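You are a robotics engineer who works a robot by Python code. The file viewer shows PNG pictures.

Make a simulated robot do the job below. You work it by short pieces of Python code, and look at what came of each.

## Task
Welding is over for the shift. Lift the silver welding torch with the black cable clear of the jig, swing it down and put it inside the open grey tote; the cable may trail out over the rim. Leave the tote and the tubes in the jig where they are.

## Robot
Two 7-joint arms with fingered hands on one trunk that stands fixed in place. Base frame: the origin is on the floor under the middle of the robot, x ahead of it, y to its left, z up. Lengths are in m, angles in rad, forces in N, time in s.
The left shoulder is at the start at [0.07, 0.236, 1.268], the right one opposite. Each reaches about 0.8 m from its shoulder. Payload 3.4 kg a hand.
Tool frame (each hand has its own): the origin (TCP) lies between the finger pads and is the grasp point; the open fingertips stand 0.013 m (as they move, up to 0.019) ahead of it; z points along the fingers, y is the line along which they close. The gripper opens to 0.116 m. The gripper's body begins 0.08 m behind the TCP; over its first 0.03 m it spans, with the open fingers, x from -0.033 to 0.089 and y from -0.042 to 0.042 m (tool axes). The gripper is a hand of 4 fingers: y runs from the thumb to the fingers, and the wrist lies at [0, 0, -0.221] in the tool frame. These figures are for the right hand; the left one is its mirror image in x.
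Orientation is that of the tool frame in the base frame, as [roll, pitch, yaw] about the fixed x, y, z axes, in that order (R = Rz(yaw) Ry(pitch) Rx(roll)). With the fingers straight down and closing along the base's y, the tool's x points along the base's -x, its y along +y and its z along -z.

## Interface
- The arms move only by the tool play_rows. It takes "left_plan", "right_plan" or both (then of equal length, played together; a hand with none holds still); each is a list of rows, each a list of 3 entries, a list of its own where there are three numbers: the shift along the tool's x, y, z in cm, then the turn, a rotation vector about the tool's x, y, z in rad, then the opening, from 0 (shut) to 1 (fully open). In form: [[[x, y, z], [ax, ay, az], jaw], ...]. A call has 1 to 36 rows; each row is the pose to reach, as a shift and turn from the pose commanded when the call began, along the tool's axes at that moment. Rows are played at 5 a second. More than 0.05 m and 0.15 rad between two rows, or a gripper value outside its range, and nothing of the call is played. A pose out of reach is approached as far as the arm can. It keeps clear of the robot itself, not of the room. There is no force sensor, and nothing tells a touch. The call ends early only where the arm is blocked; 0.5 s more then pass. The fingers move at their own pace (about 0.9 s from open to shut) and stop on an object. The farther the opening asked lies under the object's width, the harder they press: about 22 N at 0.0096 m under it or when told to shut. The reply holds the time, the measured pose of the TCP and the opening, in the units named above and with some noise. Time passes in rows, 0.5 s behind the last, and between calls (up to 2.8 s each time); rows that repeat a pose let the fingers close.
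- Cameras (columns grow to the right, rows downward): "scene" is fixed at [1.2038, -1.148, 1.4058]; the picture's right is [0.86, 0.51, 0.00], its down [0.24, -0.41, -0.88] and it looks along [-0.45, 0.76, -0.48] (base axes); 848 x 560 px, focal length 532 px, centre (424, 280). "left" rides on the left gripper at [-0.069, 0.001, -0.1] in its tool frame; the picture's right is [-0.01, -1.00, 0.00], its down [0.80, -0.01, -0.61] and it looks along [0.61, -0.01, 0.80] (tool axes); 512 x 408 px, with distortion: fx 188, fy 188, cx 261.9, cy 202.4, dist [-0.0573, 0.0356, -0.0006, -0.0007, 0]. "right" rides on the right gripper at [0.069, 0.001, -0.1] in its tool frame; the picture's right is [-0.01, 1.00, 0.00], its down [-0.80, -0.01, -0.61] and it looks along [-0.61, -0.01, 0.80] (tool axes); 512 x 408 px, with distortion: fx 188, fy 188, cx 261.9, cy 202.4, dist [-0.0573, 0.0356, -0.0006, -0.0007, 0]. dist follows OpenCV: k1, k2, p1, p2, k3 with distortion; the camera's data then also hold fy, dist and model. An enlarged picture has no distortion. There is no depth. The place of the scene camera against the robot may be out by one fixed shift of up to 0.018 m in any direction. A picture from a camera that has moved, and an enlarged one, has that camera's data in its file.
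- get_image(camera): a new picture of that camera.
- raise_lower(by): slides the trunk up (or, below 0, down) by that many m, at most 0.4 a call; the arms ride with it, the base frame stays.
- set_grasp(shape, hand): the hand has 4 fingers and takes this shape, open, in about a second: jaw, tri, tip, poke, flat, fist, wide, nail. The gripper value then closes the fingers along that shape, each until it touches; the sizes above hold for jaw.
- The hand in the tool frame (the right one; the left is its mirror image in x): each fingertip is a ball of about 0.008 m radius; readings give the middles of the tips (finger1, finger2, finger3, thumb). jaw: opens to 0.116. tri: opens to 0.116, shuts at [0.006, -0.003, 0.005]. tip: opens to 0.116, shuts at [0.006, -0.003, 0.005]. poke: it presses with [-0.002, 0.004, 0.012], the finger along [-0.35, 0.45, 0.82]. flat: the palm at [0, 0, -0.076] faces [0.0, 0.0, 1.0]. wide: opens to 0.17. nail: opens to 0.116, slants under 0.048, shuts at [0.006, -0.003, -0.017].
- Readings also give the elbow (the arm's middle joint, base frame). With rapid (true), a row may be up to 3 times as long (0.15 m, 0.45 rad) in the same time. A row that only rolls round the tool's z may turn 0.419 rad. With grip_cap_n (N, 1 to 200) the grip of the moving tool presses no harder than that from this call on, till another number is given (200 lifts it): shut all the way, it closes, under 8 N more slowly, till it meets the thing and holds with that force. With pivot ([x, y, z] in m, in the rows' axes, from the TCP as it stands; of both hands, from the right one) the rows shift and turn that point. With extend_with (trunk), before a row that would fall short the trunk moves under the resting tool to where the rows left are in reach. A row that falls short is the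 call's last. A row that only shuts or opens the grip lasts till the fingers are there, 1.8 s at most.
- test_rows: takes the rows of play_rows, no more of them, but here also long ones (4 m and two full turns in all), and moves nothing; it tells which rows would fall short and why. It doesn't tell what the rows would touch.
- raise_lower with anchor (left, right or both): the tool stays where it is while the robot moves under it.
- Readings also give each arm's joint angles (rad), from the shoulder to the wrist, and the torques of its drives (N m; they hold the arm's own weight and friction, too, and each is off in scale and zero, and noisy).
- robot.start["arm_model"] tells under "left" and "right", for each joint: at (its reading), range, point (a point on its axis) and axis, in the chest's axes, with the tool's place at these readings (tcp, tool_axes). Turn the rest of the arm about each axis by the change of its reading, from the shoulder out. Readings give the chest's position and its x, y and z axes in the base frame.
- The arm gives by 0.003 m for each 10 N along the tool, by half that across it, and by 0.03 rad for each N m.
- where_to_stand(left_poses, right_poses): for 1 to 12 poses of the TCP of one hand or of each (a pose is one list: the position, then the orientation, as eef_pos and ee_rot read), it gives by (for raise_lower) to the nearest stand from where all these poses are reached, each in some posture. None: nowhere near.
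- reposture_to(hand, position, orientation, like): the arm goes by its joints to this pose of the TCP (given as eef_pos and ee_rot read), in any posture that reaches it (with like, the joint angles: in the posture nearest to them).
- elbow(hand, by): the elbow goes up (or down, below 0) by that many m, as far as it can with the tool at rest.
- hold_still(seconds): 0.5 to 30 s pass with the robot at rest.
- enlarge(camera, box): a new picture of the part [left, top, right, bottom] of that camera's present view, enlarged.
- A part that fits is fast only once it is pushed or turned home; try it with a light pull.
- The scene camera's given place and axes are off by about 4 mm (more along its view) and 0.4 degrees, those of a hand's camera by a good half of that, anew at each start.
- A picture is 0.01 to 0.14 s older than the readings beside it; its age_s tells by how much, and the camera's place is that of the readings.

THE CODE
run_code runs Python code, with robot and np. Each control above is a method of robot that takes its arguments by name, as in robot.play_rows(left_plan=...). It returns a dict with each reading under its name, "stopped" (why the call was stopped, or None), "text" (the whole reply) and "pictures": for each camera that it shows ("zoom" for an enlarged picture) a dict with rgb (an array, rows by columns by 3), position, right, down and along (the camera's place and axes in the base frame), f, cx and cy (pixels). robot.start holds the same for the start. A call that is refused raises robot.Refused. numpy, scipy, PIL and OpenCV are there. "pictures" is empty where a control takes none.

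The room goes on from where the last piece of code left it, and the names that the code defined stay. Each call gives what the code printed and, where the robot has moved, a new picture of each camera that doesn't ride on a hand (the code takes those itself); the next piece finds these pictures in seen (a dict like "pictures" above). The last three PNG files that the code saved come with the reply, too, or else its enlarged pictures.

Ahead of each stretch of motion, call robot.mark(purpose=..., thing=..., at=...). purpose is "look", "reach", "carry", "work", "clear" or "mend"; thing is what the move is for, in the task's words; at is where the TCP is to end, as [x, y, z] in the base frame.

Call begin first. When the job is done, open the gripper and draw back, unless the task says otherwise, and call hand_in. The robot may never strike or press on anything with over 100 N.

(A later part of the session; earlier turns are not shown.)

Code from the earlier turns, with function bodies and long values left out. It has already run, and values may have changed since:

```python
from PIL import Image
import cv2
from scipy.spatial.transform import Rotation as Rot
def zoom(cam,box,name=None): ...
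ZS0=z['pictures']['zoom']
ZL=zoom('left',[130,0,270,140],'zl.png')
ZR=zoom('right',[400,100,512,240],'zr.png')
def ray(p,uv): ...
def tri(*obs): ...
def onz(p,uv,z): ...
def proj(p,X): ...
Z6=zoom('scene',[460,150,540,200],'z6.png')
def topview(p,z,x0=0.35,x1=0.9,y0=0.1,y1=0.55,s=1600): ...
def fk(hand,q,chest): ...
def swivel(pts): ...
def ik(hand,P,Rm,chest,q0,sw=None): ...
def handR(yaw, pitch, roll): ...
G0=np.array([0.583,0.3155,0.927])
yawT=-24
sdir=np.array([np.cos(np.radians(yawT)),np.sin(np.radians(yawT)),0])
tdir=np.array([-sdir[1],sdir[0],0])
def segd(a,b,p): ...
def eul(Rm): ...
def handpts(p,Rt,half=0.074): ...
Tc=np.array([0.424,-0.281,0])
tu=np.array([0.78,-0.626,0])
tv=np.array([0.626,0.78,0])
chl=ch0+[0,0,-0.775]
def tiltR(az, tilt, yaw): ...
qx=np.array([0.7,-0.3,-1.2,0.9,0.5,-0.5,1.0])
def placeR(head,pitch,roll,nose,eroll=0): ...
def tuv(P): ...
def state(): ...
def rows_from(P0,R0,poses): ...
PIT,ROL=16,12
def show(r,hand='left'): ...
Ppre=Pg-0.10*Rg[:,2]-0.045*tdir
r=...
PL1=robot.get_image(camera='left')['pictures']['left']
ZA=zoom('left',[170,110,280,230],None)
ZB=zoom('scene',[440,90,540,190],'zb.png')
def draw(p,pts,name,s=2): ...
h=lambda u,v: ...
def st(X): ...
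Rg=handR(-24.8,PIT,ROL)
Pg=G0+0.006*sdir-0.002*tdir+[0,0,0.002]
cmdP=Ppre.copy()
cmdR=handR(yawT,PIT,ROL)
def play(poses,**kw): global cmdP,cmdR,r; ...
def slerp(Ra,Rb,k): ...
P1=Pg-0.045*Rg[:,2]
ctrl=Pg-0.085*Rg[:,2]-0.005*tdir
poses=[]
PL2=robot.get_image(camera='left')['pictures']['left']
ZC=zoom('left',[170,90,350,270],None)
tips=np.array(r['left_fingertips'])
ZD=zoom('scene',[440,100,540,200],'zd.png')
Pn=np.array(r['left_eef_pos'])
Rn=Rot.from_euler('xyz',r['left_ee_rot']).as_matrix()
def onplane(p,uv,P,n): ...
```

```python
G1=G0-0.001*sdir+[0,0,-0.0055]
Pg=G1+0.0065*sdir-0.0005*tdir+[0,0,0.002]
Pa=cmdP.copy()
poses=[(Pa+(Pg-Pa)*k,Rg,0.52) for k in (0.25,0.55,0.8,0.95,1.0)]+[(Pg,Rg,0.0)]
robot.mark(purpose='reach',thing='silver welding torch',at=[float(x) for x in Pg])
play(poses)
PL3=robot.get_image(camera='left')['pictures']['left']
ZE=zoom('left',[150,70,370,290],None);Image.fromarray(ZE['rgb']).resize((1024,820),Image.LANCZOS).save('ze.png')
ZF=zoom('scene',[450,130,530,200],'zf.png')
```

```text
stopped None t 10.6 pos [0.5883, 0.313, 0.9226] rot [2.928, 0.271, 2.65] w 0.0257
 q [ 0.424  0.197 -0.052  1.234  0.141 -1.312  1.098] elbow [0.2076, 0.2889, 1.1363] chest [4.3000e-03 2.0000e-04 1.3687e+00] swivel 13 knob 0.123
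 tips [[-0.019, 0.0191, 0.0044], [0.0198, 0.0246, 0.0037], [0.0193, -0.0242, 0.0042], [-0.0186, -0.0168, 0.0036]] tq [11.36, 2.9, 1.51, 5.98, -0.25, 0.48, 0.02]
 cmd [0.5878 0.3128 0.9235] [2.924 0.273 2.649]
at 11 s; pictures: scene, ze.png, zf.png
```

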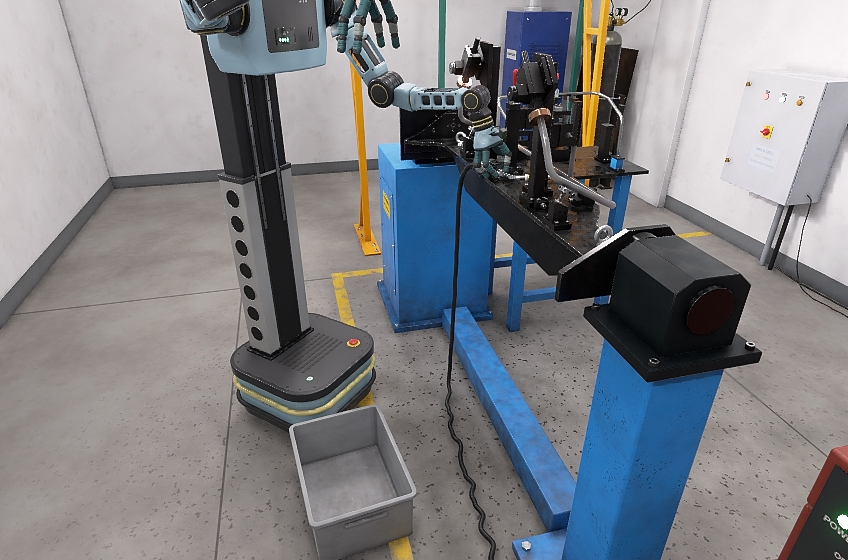

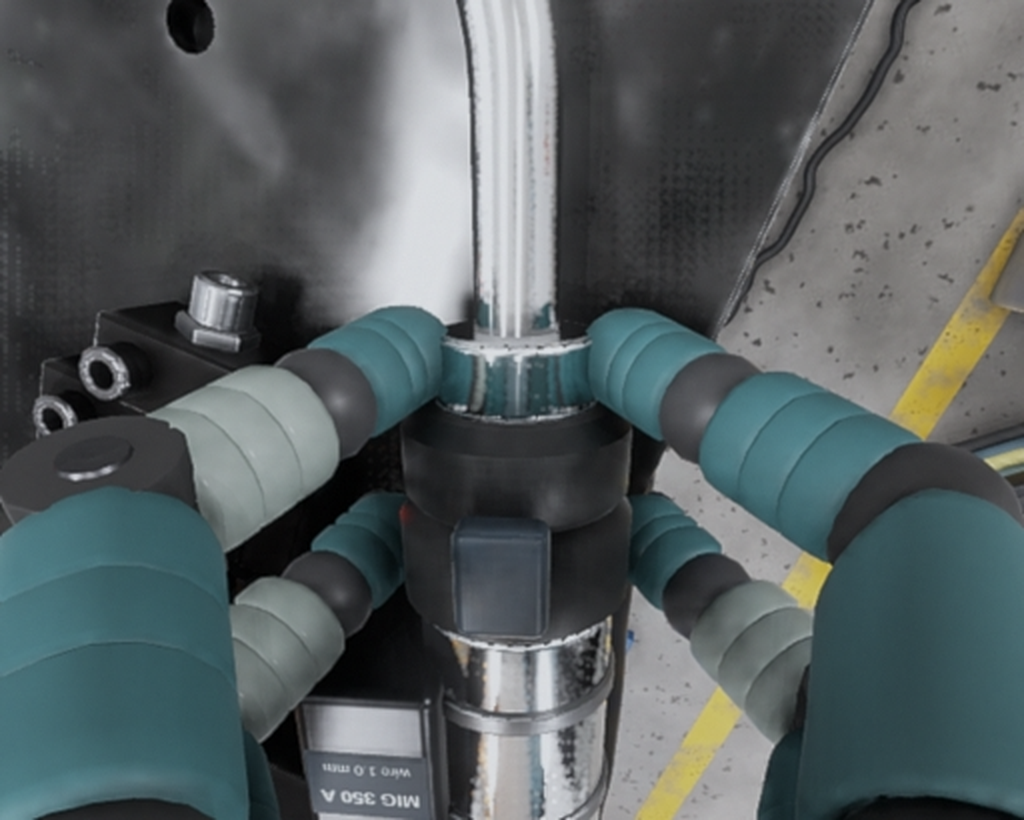

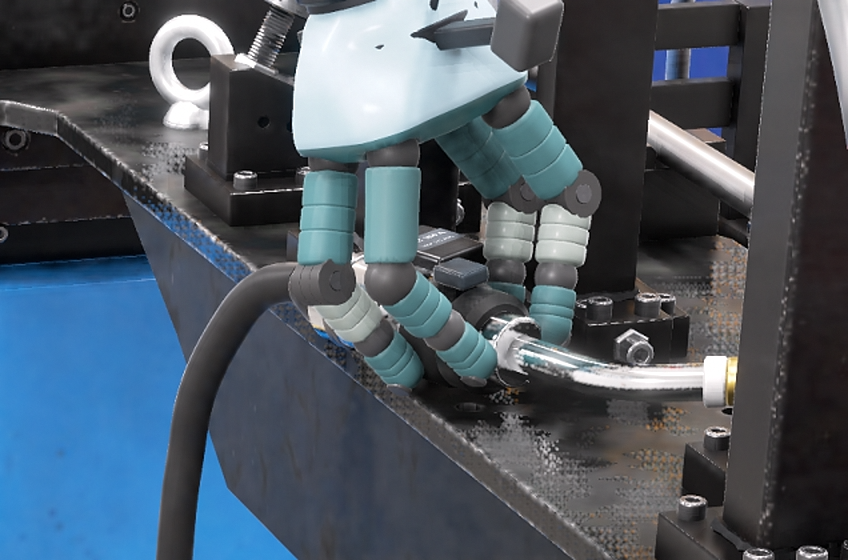

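```python
nj=np.array([0.695,0.719,0])
Pl=Pg+[0,0,0.065]-0.022*nj
poses=[(Pg+np.array([0,0,0.065*a])-0.022*b*nj,Rg,0.0) for a,b in [(0.1,0.02),(0.3,0.12),(0.58,0.35),(0.84,0.7),(1,1)]]
robot.mark(purpose='carry',thing='silver welding torch',at=[float(x) for x in Pl])
play(poses)
PL4=robot.get_image(camera='left')['pictures']['left']
ZG=zoom('left',[150,70,370,290],None);Image.fromarray(ZG['rgb']).resize((1024,820),Image.LANCZOS).save('zg.png')
ZH=zoom('scene',[430,100,560,220],'zh.png')
```

```text
stopped None t 12.2 pos [0.5721, 0.2987, 0.9896] rot [2.928, 0.289, 2.651] w 0.0243
 q [ 0.37   0.197 -0.037  1.534  0.141 -1.539  1.131] elbow [0.1936, 0.29, 1.1298] chest [5.1000e-03 1.2000e-03 1.3679e+00] swivel 12 knob 0.111
 tips [[-0.0189, 0.019, 0.0037], [0.0195, 0.0249, 0.0054], [0.0185, -0.0252, 0.0052], [-0.0186, -0.0168, 0.0036]] tq [16.11, 2.7, 2.08, 9.06, -0.55, 0.65, -0.13]
 cmd [0.5725 0.297  0.9885] [2.924 0.273 2.649]
at 12 s; pictures: scene, zg.png, zh.png
```

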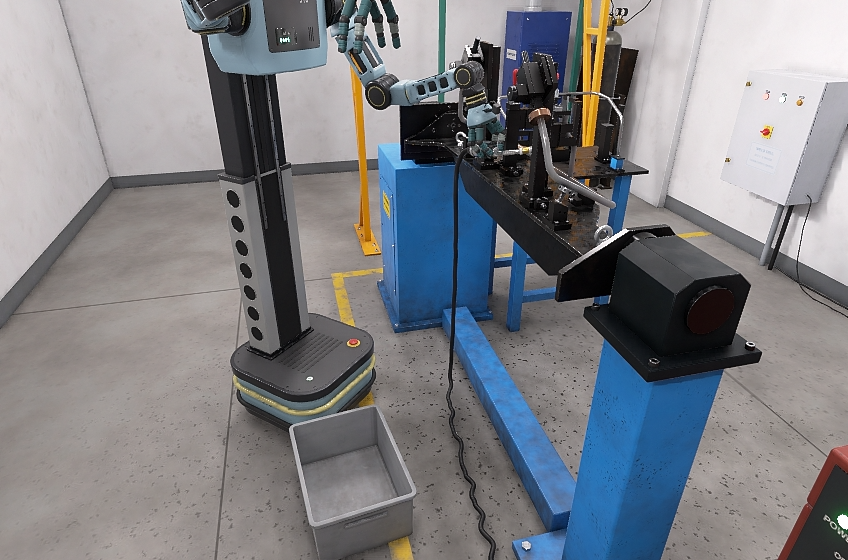

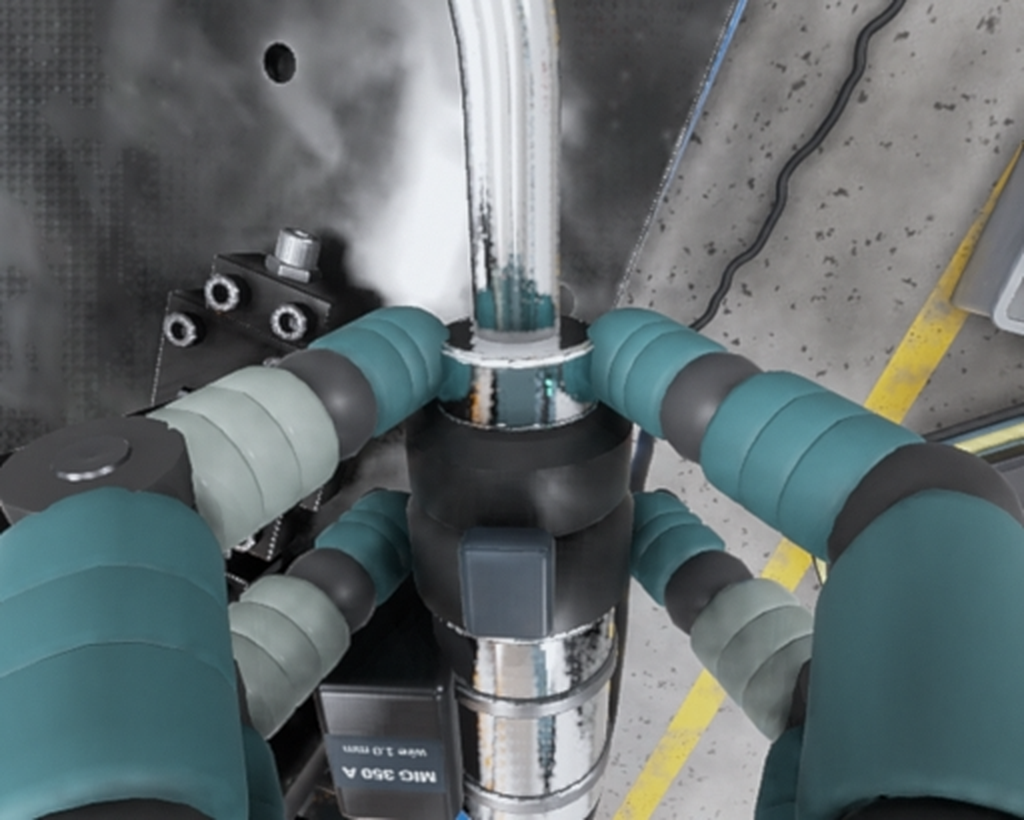

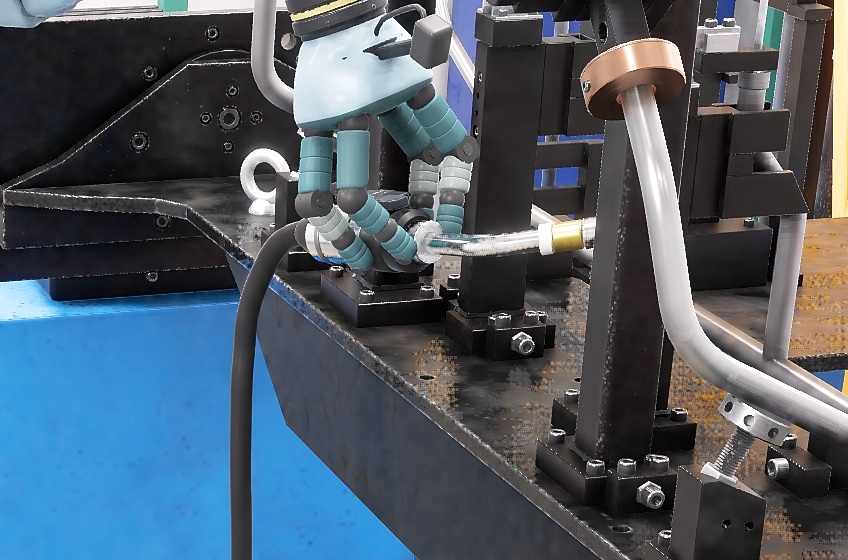

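```python
PL5=robot.get_image(camera='left')['pictures']['left']
ZG2=zoom('left',[150,70,370,290],None)
Image.fromarray(np.hstack([ZG['rgb'],ZG2['rgb']])).resize((1536,615),Image.LANCZOS).save('cmp.png')
Image.fromarray(np.hstack([PL3['rgb'],PL5['rgb']])).resize((1536,612),Image.LANCZOS).save('cmp2.png')
ZH2=zoom('scene',[430,100,560,220],'zh2.png')
print(np.abs(ZG['rgb'].astype(int)-ZG2['rgb']).mean())
```

```text
2.067924288617886
at 12 s; pictures: cmp.png, cmp2.png, zh2.png
```

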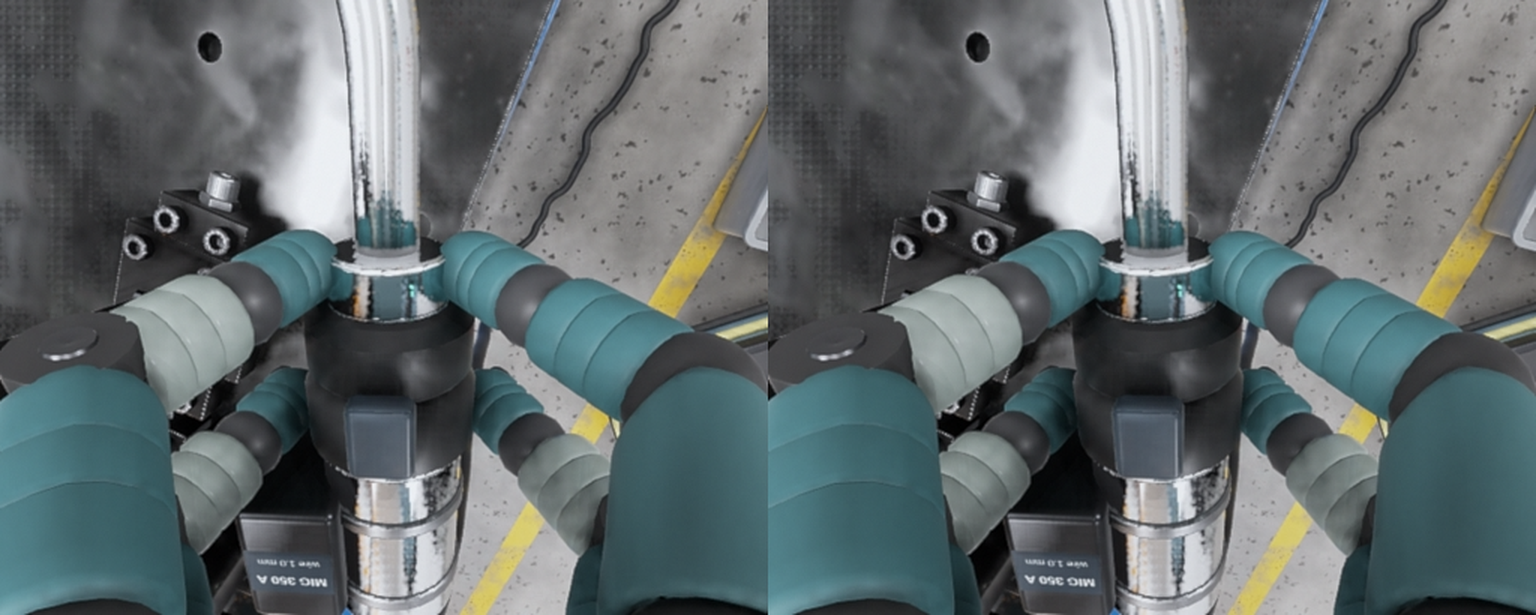

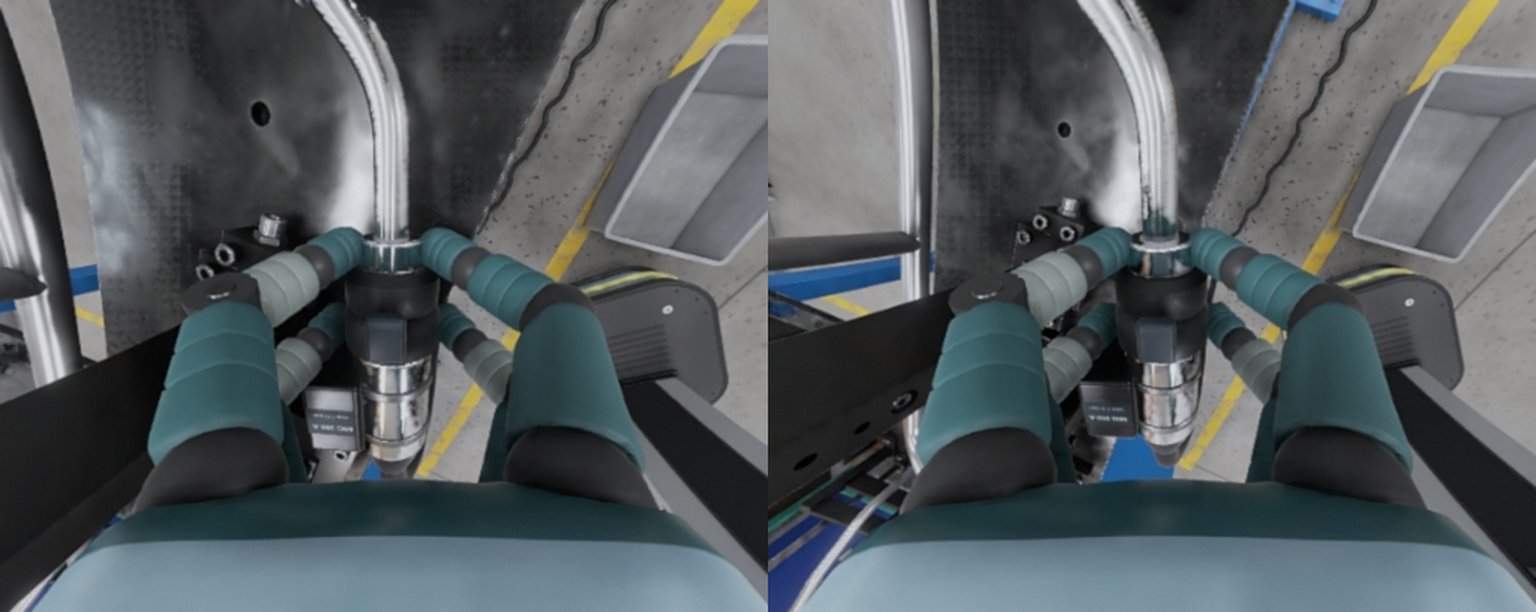

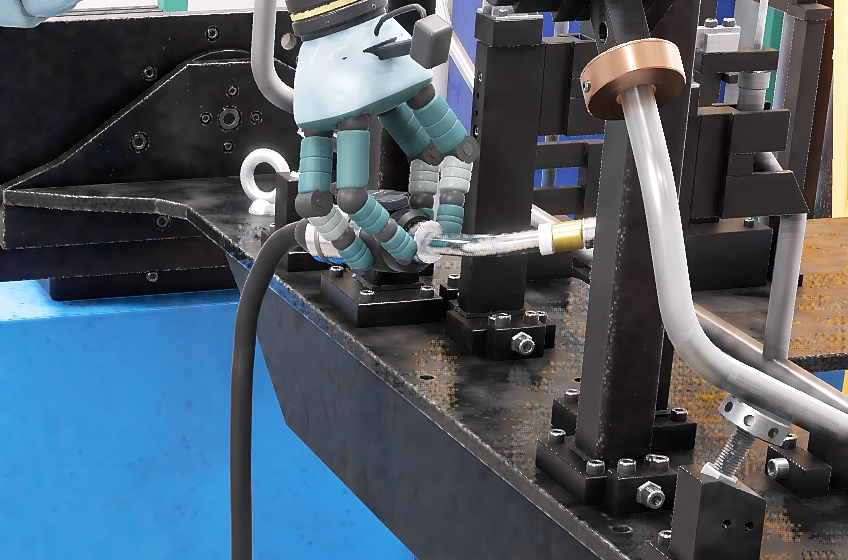

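```python
r=robot.hold_still(seconds=2.0);show(r)
ZG3=zoom('left',[150,70,370,290],None)
Image.fromarray(np.hstack([ZG['rgb'],ZG3['rgb']])).resize((1536,615),Image.LANCZOS).save('cmp.png')
ZH3=zoom('scene',[430,100,560,220],'zh3.png')
def shift(a,b,box):
    l,t,rr,bb=box
    A=cv2.cvtColor(a,cv2.COLOR_RGB2GRAY).astype(np.float32);B=cv2.cvtColor(b,cv2.COLOR_RGB2GRAY).astype(np.float32)
    m=cv2.matchTemplate(B[max(t-20,0):bb+20,l-20:rr+20],A[t:bb,l:rr],cv2.TM_CCOEFF_NORMED);_,mx,_,loc=cv2.minMaxLoc(m);return (loc[0]-20,loc[1]-min(20,t),round(mx,2))
print(shift(ZH['rgb'],ZH3['rgb'],(535,218,585,256)),shift(ZG['rgb'],ZG3['rgb'],(160,340,225,388)))
```

```text
stopped None t 14.2 pos [0.5725, 0.2987, 0.9897] rot [2.928, 0.289, 2.651] w 0.0244
 q [ 0.37   0.197 -0.037  1.534  0.141 -1.539  1.131] elbow [0.1939, 0.2875, 1.1301] chest [0.0052 0.0014 1.3679] swivel 12 knob 0.11
 tips [[-0.0189, 0.019, 0.0037], [0.0195, 0.0249, 0.0054], [0.0185, -0.0252, 0.0052], [-0.0186, -0.0168, 0.0036]] tq [15.62, 3.19, 2.0, 8.89, -0.56, 0.73, -0.13]
(0, -1, 0.97) (0, 0, 0.97)
at 14 s; pictures: scene, cmp.png, zh3.png
```

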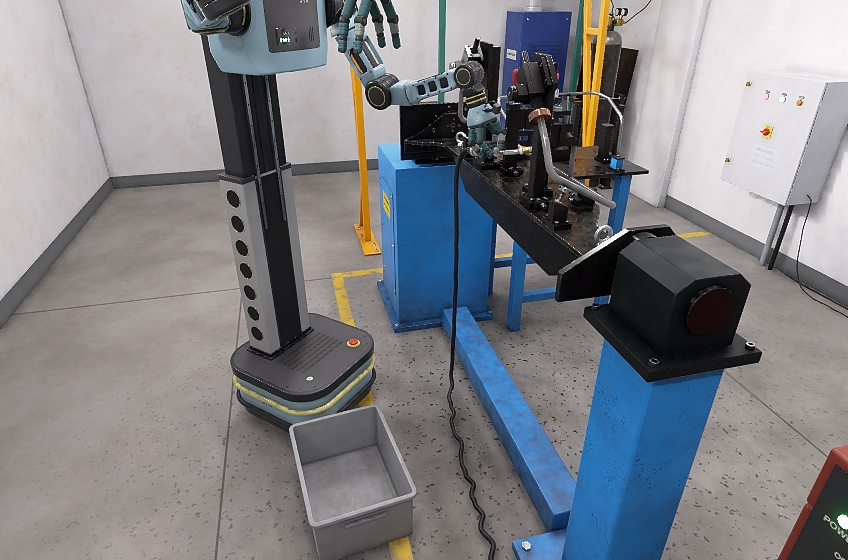

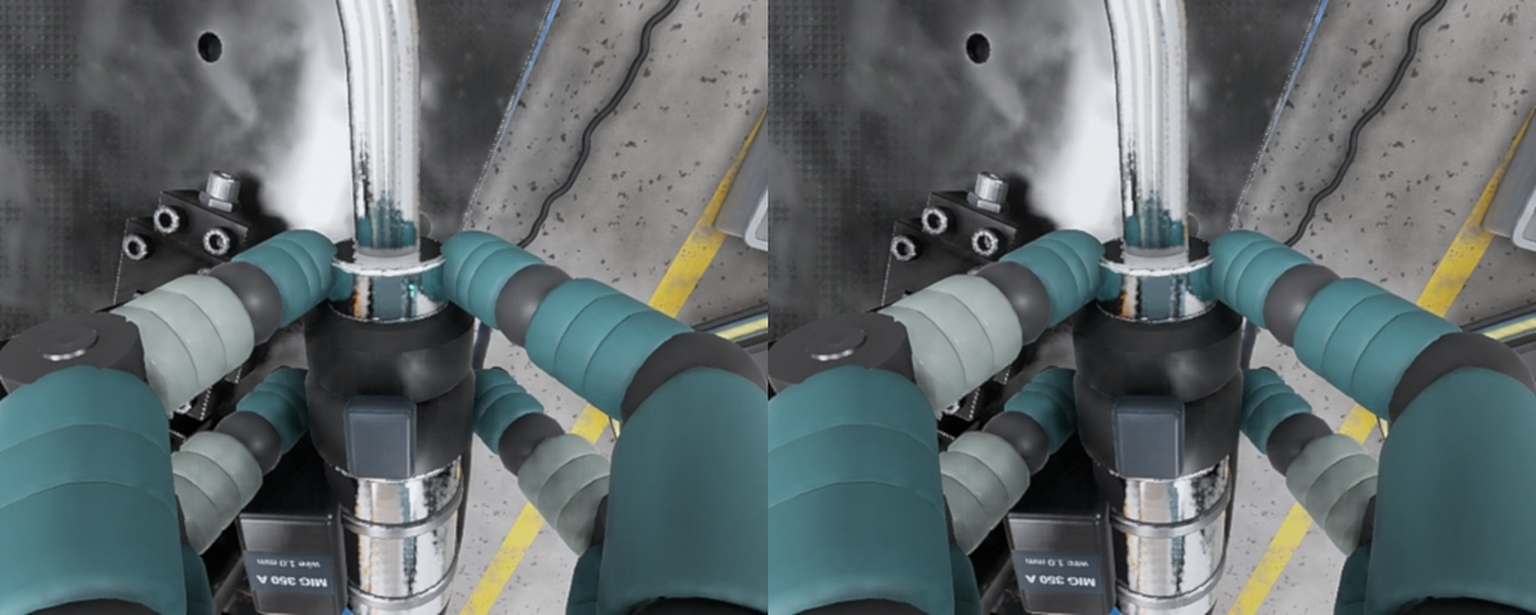

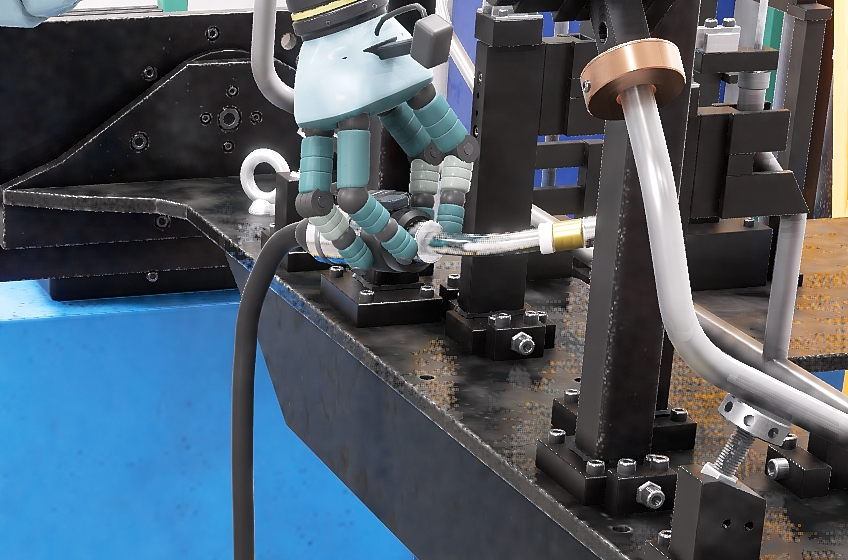

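```python
# scene camera correction from fingertips: things appear ~12px (of f=2976) too high
def corr(p):
    q=dict(p);q['cy']=p['cy']-12*p['f']/2976.3;return q
Pn=np.array(r['left_eef_pos']);Rn=Rot.from_euler('xyz',r['left_ee_rot']).as_matrix()
ringw=tri((PL1,(194.5,30.5)),(corr(ZS0),(514,324)));print(ringw)
loc=Rg.T@(ringw[0]-Pg);gl=Rg.T@(G1-Pg)
for a in (0,5,10,15,20):
    X=Pn+Rn@(gl+Rot.from_euler('y',-np.radians(a)).as_matrix()@(loc-gl));print(a,X.round(3),proj(corr(ZH3),X).round())
from scipy.interpolate import CubicSpline
from scipy.spatial.transform import RotationSpline
Rt_,Rp=placeR(-79,16,12,10,-5)
Pfin=Tc-0.052*tu+0.024*tv+0.0065*Rt_[:,0]+[0,0,0.036];print('final',Pfin)
for sw in (40,60,80,100):
    q,e=ik('left',Pfin,Rp,chl,qx,np.radians(-sw));p,Rt,pts=fk('left',q,chl);print(-sw,round(np.degrees(swivel(pts))),round(e,3),q.round(2),pts[3].round(3),pts[5].round(3))
    q,e=ik('left',Pfin,Rp,chl,qx,np.radians(sw));p,Rt,pts=fk('left',q,chl);print(sw,round(np.degrees(swivel(pts))),round(e,3),q.round(2),pts[3].round(3),pts[5].round(3))
W=[cmdP.copy(),np.array([0.515,0.23,0.99]),np.array([0.455,0.085,0.975]),np.array([0.425,-0.10,0.945])]
RW=[cmdR,handR(-32,16,12),placeR(-55,16,12,2,-2)[1],placeR(-76,16,12,5,-5)[1]]
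dd=np.r_[0,np.cumsum([np.linalg.norm(W[i+1]-W[i]) for i in range(3)])];dd/=dd[-1]
cs=CubicSpline(dd,np.array(W),bc_type='natural');rs=RotationSpline(dd,Rot.from_matrix(np.array(RW)))
N=20;ks=[(1-np.cos(np.pi*(i+1)/N))/2 for i in range(N)]
swing=[(cs(k),rs(k).as_matrix(),0.0) for k in ks]
up=0.8745
t=robot.test_rows(left_plan=rows_from(cmdP,cmdR,swing+[(Pfin+[0,0,up+0.02],Rp,0),(Pfin+[0,0,up],Rp,0)]));print(t['text'])
tipl=gl+Rot.from_euler('y',-np.radians(12)).as_matrix()@(Rg.T@(0.163*sdir+0.081*tdir+[0,0,0.01]))
for P,Rm,_ in swing[::2]: print(P.round(3),'tip',(P+Rm@tipl).round(3),'post3',round(np.linalg.norm((P+Rm@tipl)[:2]-[0.755,0.185]),3))
```

```text
(array([0.6929, 0.2895, 0.9276]), [0.0007, 0.0007])
0 [0.678 0.276 0.995] [[548. 257.]]
5 [0.676 0.274 1.005] [[546. 241.]]
10 [0.674 0.273 1.014] [[543. 226.]]
15 [0.671 0.272 1.024] [[539. 210.]]
20 [0.667 0.272 1.033] [[535. 195.]]
final [ 0.39968542 -0.23601164  0.03712871]
-40 1 0.103 [ 0.34 -0.4  -0.87  1.02  0.12 -1.04  1.09] [0.17  0.11  0.271] [ 0.349 -0.133  0.232]
40 40 0.0 [ 0.69 -0.32 -1.35  0.91  0.56 -0.95  1.41] [0.235 0.125 0.304] [ 0.356 -0.146  0.235]
-60 -1 0.133 [ 0.31 -0.4  -0.85  1.04  0.1  -1.04  1.07] [0.163 0.111 0.268] [ 0.347 -0.129  0.231]
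60 60 0.0 [ 0.86 -0.3  -1.61  0.91  0.79 -0.86  1.56] [0.261 0.129 0.327] [ 0.356 -0.146  0.235]
-80 -3 0.16 [ 0.28 -0.4  -0.82  1.07  0.07 -1.04  1.04] [0.157 0.111 0.265] [ 0.346 -0.126  0.23 ]
80 80 0.0 [ 1.02 -0.33 -1.86  0.91  1.02 -0.75  1.68] [0.28  0.123 0.356] [ 0.356 -0.146  0.235]
-100 -5 0.185 [ 0.26 -0.4  -0.81  1.09  0.06 -1.04  1.03] [0.152 0.111 0.263] [ 0.344 -0.123  0.229]
100 100 0.0 [ 1.18 -0.39 -2.12  0.91  1.26 -0.61  1.78] [0.29  0.11  0.387] [ 0.356 -0.146  0.235]
every row is in reach
left fingertips at the last pose, as now bent (base frame): [[0.422, -0.251, 0.919], [0.422, -0.216, 0.902], [0.374, -0.226, 0.896], [0.387, -0.258, 0.914]]
[0.571 0.295 0.989] tip [0.742 0.3   1.03 ] post3 0.115
[0.556 0.28  0.989] tip [0.728 0.279 1.03 ] post3 0.098
[0.53  0.249 0.99 ] tip [0.701 0.24  1.031] post3 0.077
[0.499 0.204 0.989] tip [0.668 0.177 1.03 ] post3 0.087
[0.473 0.145 0.983] tip [0.635 0.09  1.025] post3 0.153
[0.454 0.079 0.974] tip [ 0.604 -0.003  1.018] post3 0.241
[0.441 0.016 0.964] tip [ 0.579 -0.085  1.009] post3 0.322
[ 0.433 -0.038  0.956] tip [ 0.56  -0.151  1.001] post3 0.388
[ 0.428 -0.077  0.949] tip [ 0.547 -0.198  0.996] post3 0.436
[ 0.425 -0.097  0.945] tip [ 0.54  -0.223  0.993] post3 0.461
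at 14 s; pictures: scene
```

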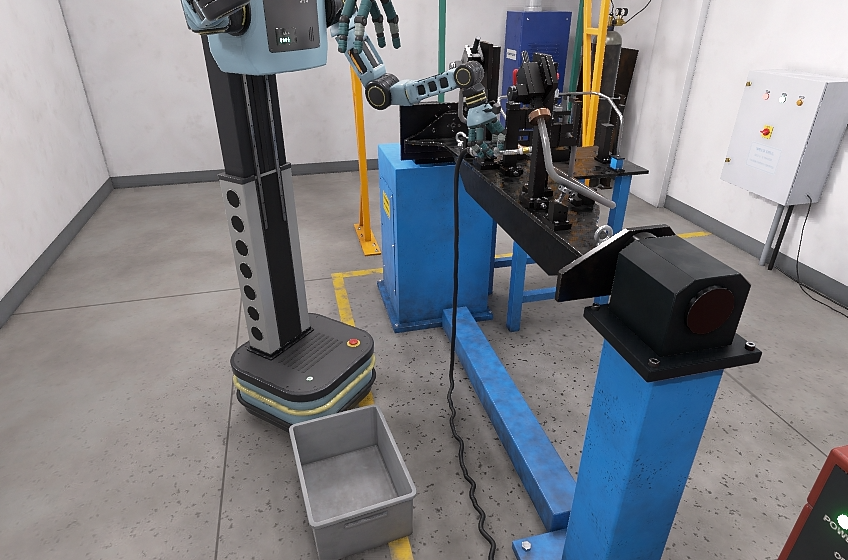

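```python
for a in [(257,254),(273,285)]:
    print(a,[tri((ZR,a),(corr(ZS0),b)) for b in [(517,360),(646,383),(500,408)]])
print('post4 base',[onz(ZR,a,0.917) for a in [(215,285),(228,272),(240,280)]])
print('l1 base corner',onz(PL1,(237,9),0.917),onz(PL1,(215,0),0.917))
ZI=zoom('right',[300,0,512,200],None)
PRn=robot.get_image(camera='right')['pictures']['right']
Image.fromarray(PRn['rgb']).resize((1024,816),Image.LANCZOS).save('r1.png')
ZI=zoom('right',[380,110,512,290],None);Image.fromarray(ZI['rgb']).resize((1024,820),Image.LANCZOS).save('zi.png')
```

```text
(257, 254) [(array([0.7081, 0.2558, 0.9207]), [0.0008, 0.0008]), (array([0.7471, 0.3225, 0.8831]), [0.0144, 0.0144]), (array([0.7074, 0.2584, 0.9046]), [0.0128, 0.0128])]
(273, 285) [(array([0.717 , 0.2507, 0.9356]), [0.0143, 0.0143]), (array([0.7571, 0.3187, 0.8988]), [0.001, 0.001]), (array([0.7163, 0.2513, 0.9209]), [0.0265, 0.0265])]
post4 base [array([0.7443, 0.2438, 0.917 ]), array([0.73  , 0.2472, 0.917 ]), array([0.7389, 0.2631, 0.917 ])]
l1 base corner [0.6929 0.2466 0.917 ] [0.7085 0.2629 0.917 ]
at 14 s; pictures: r1.png, zi.png
```

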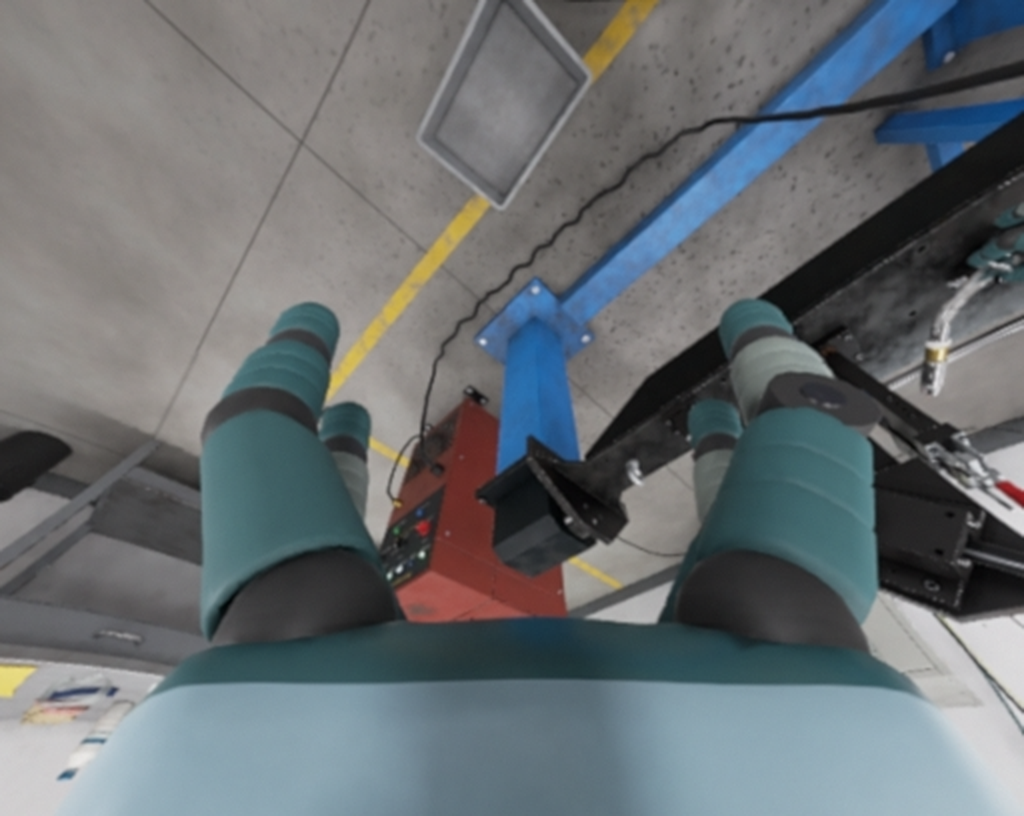

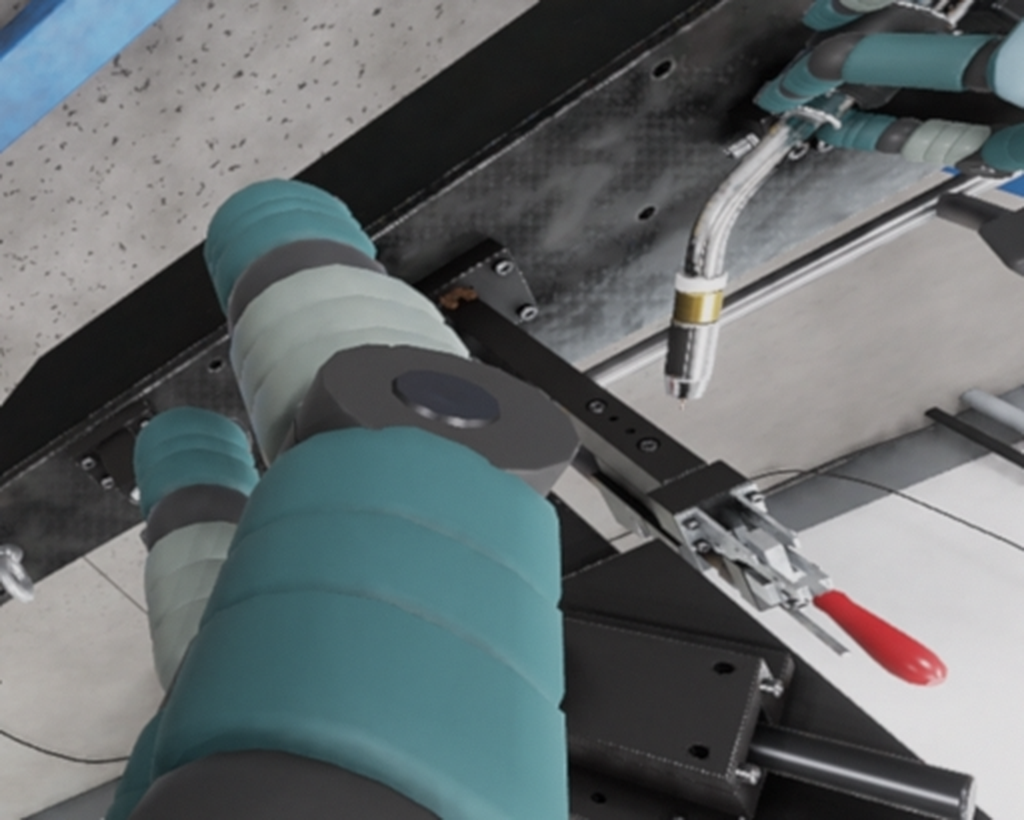

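```python
tipl=gl+Rot.from_euler('y',-np.radians(6)).as_matrix()@(Rg.T@(0.163*sdir+0.081*tdir+[0,0,0.01]))
print('tip px',proj(ZI,Pn+Rn@tipl)*2)
W=[cmdP.copy(),np.array([0.528,0.268,0.99]),np.array([0.483,0.218,0.988]),np.array([0.44,0.085,0.972]),np.array([0.425,-0.10,0.945])]
RW=[cmdR,handR(-25,16,12),handR(-29,16,12),placeR(-53,16,12,2,-2)[1],placeR(-76,16,12,5,-5)[1]]
dd=np.r_[0,np.cumsum([np.linalg.norm(W[i+1]-W[i]) for i in range(len(W)-1)])];dd/=dd[-1]
cs=CubicSpline(dd,np.array(W),bc_type='natural');rs=RotationSpline(dd,Rot.from_matrix(np.array(RW)))
N=20;ks=[(1-np.cos(np.pi*(i+1)/N))/2 for i in range(N)]
swing=[(cs(k),rs(k).as_matrix(),0.0) for k in ks]
dmin=min(np.linalg.norm((P+Rm@tipl)[:2]-c) for P,Rm,_ in swing for c in (np.array([0.73,0.247]),np.array([0.745,0.263]),np.array([0.737,0.185])))
t=robot.test_rows(left_plan=rows_from(cmdP,cmdR,swing));print(dmin,t['text'])
if dmin>0.035 and 'every row' in t['text']:
    robot.mark(purpose='carry',thing='silver welding torch',at=[float(x) for x in W[-1]])
    play(swing)
    PL6=robot.get_image(camera='left')['pictures']['left']
    Image.fromarray(PL6['rgb']).resize((1024,816),Image.LANCZOS).save('l6.png')
    ZJ=zoom('scene',[330,60,510,240],'zj.png')
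```

```text
tip px [[665.74298809 400.83247469]]
0.034620094964314535 every row is in reach
left fingertips at the last pose, as now bent (base frame): [[0.448, -0.114, 0.95], [0.446, -0.078, 0.937], [0.398, -0.091, 0.931], [0.413, -0.123, 0.946]]
at 14 s; pictures: scene
```

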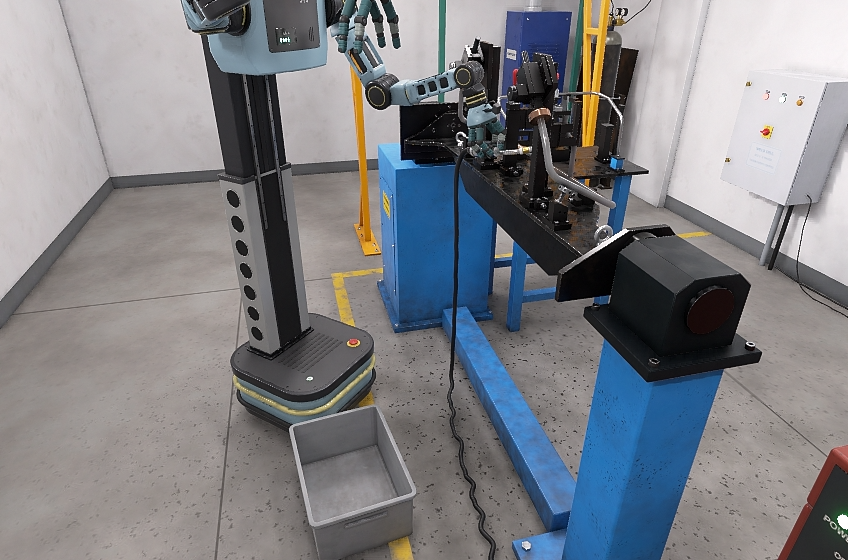

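```python
robot.mark(purpose='carry',thing='silver welding torch',at=[float(x) for x in W[-1]])
play(swing)
PL6=robot.get_image(camera='left')['pictures']['left']
Image.fromarray(PL6['rgb']).resize((1024,816),Image.LANCZOS).save('l6.png')
ZJ=zoom('scene',[310,60,490,240],'zj.png')
```

```text
stopped None t 18.8 pos [0.4248, -0.1001, 0.9451] rot [3.014, 0.369, 1.782] w 0.0243
 q [ 0.279 -0.103 -0.78   1.52   0.208 -1.403  1.042] elbow [0.164, 0.1868, 1.1143] chest [ 4.4000e-03 -7.0000e-04  1.3682e+00] swivel 8 knob 0.315
 tips [[-0.0185, 0.0181, 0.0045], [0.0188, 0.0235, 0.0046], [0.0185, -0.0252, 0.0052], [-0.0174, -0.0172, 0.004]] tq [11.18, -8.25, 1.08, 9.02, 0.37, 1.4, -0.12]
 cmd [ 0.425 -0.1    0.945] [3.011 0.364 1.779]
at 19 s; pictures: scene, l6.png, zj.png
```

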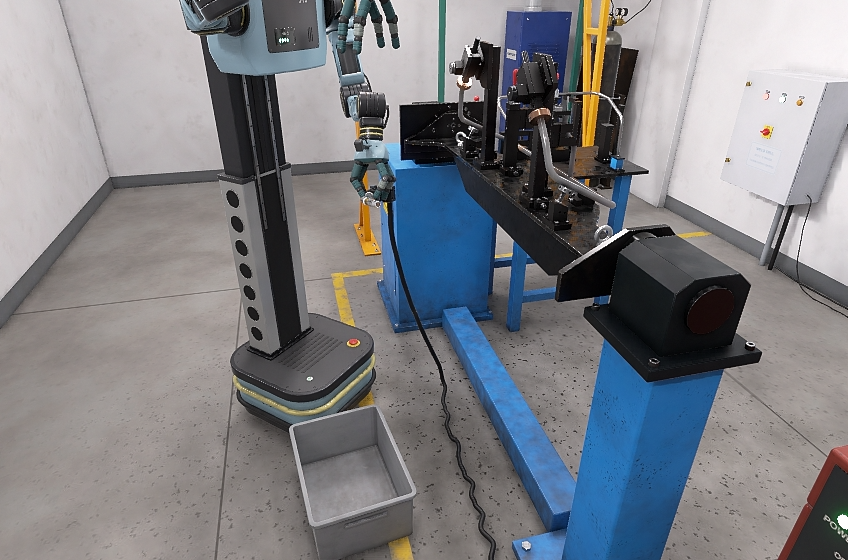

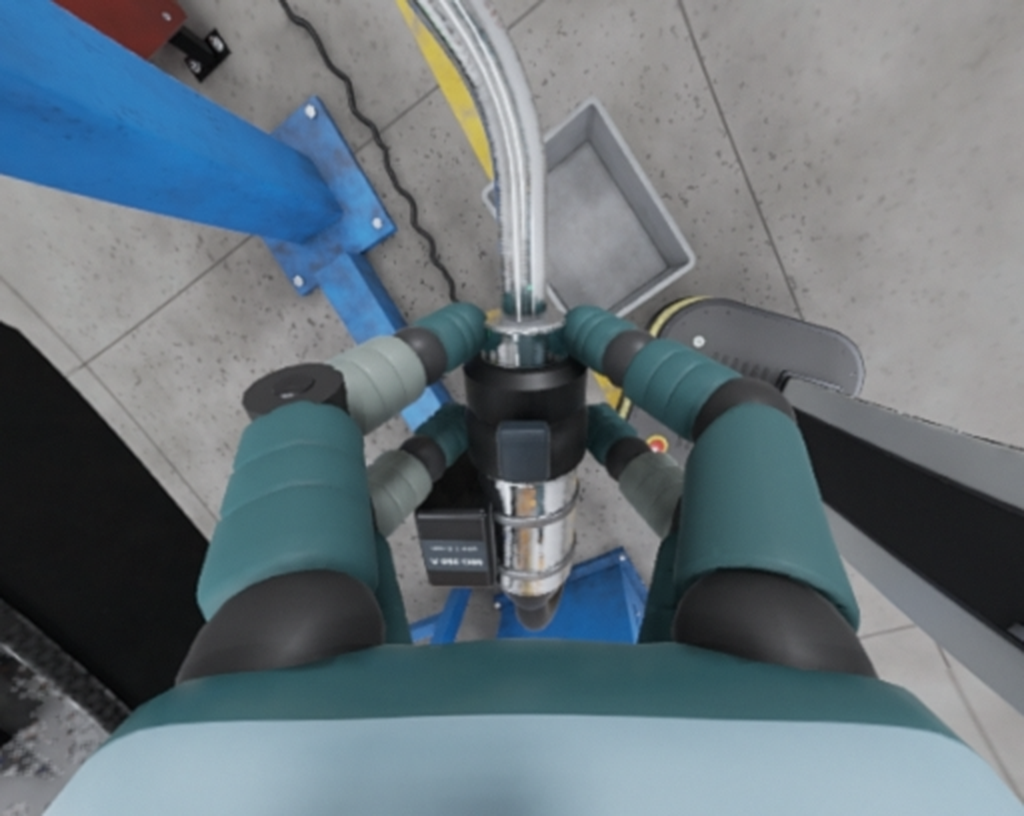

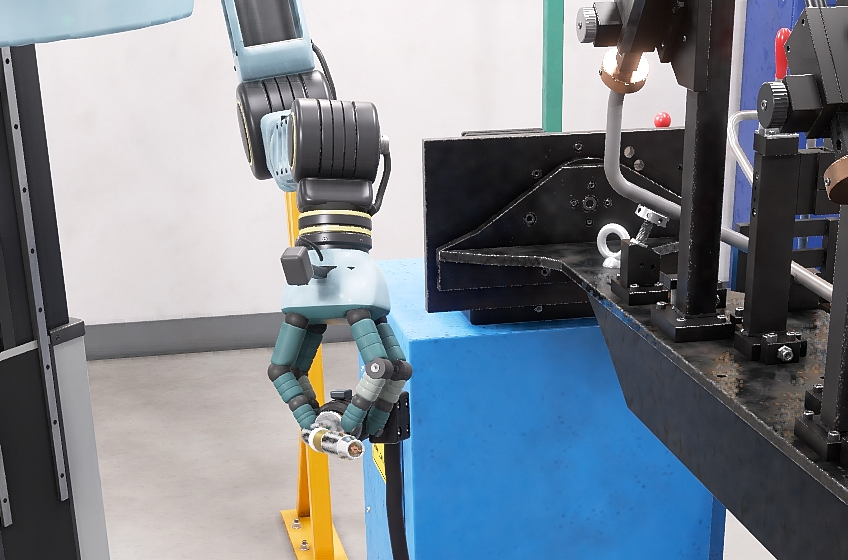

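```python
robot.mark(purpose='carry',thing='silver welding torch',at=[0.425,-0.10,0.405])
r=robot.raise_lower(by=-0.4);show(r)
if r['stopped'] is None:
    r=robot.raise_lower(by=-0.14);show(r)
print(r['trunk travel left (down, up)'],r['right_eef_pos'])
PL7=robot.get_image(camera='left')['pictures']['left']
Image.fromarray(PL7['rgb']).resize((1024,816),Image.LANCZOS).save('l7.png')
PR7=robot.get_image(camera='right')['pictures']['right']
Image.fromarray(PR7['rgb']).resize((1024,816),Image.LANCZOS).save('r7.png')
ZK=zoom('scene',[230,260,560,560],'zk.png')
```

```text
stopped None t 24.3 pos [0.4248, -0.0993, 0.5459] rot [3.011, 0.363, 1.778] w 0.0209
 q [ 0.293 -0.096 -0.794  1.508  0.216 -1.398  1.051] elbow [0.1667, 0.1899, 0.7191] chest [ 3.600e-03 -7.000e-04  9.712e-01] swivel 9 knob 0.57
 tips [[-0.0179, 0.0029, -0.0007], [0.0188, 0.0223, 0.0041], [0.0187, -0.0269, 0.0058], [-0.0198, -0.0069, 0.0005]] tq [10.81, -6.97, 1.39, 7.85, 0.08, 1.11, -0.2]
stopped None t 26.5 pos [0.4241, -0.1002, 0.4069] rot [3.013, 0.359, 1.787] w 0.0211
 q [ 0.293 -0.103 -0.791  1.501  0.209 -1.4    1.058] elbow [0.1676, 0.1902, 0.5789] chest [ 0.0022 -0.0009  0.8315] swivel 9 knob 0.693
 tips [[-0.0179, 0.0029, -0.0007], [0.0188, 0.0223, 0.0041], [0.0187, -0.0269, 0.0058], [-0.0198, -0.0069, 0.0005]] tq [10.04, -6.83, 1.32, 8.05, -0.12, 1.3, -0.46]
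[-0.335, 0.605] [0.5231, -0.2215, 0.7726]
at 27 s; pictures: scene, l7.png, r7.png, zk.png
```

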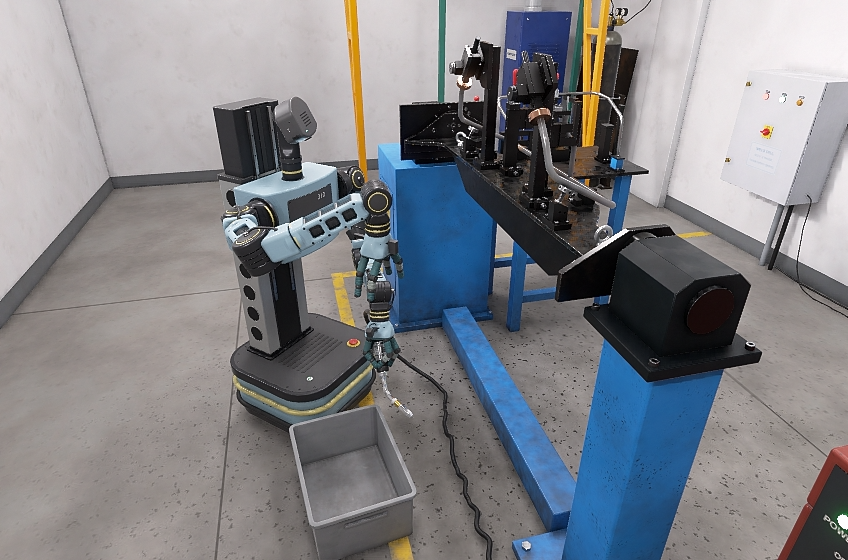

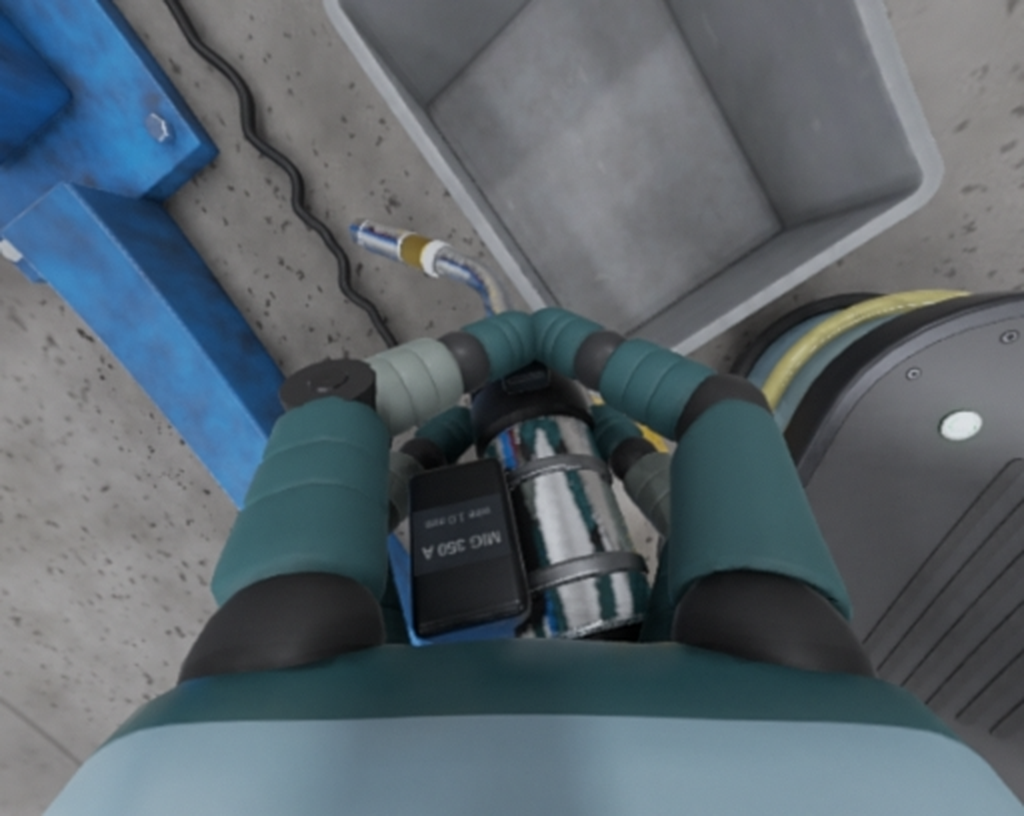

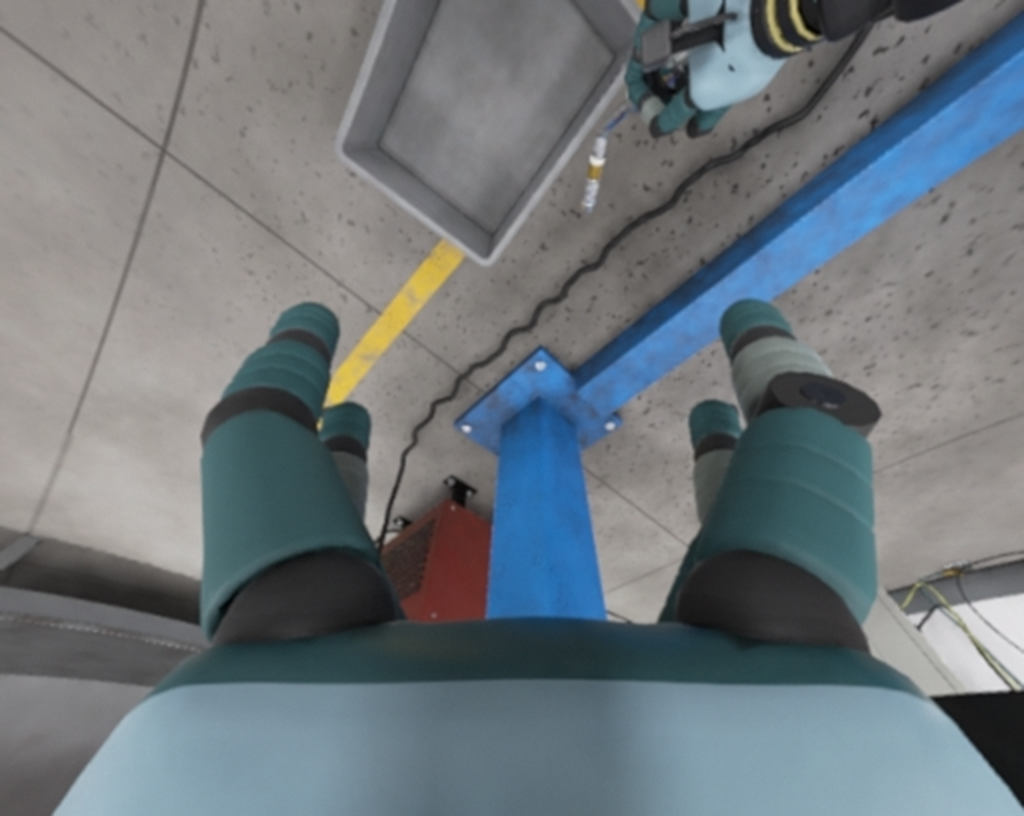

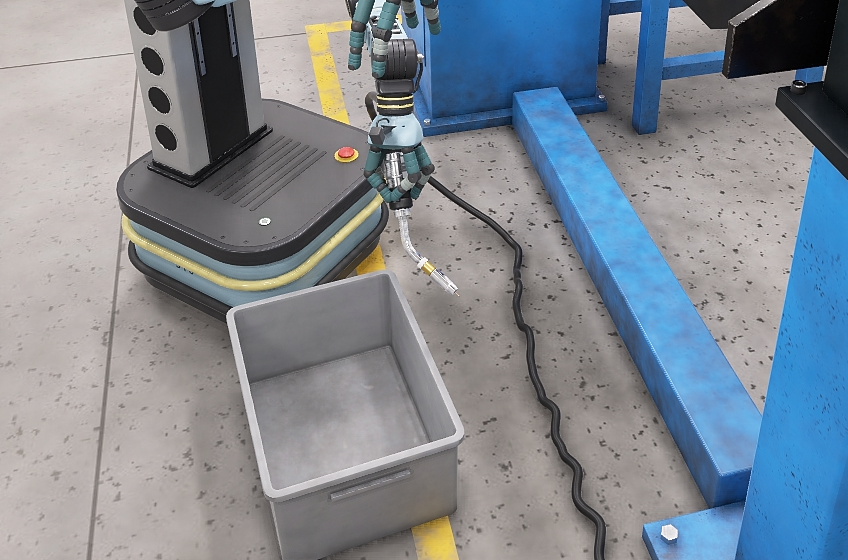

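```python
ZM=zoom('scene',[340,290,450,430],'zm.png')
ZN=zoom('left',[150,90,370,330],None);Image.fromarray(ZN['rgb']).resize((1024,820),Image.LANCZOS).save('zn.png')
ZO=zoom('right',[270,0,450,130],None);Image.fromarray(ZO['rgb']).resize((1024,820),Image.LANCZOS).save('zo.png')
```

```text
at 27 s; pictures: zm.png, zn.png, zo.png
```

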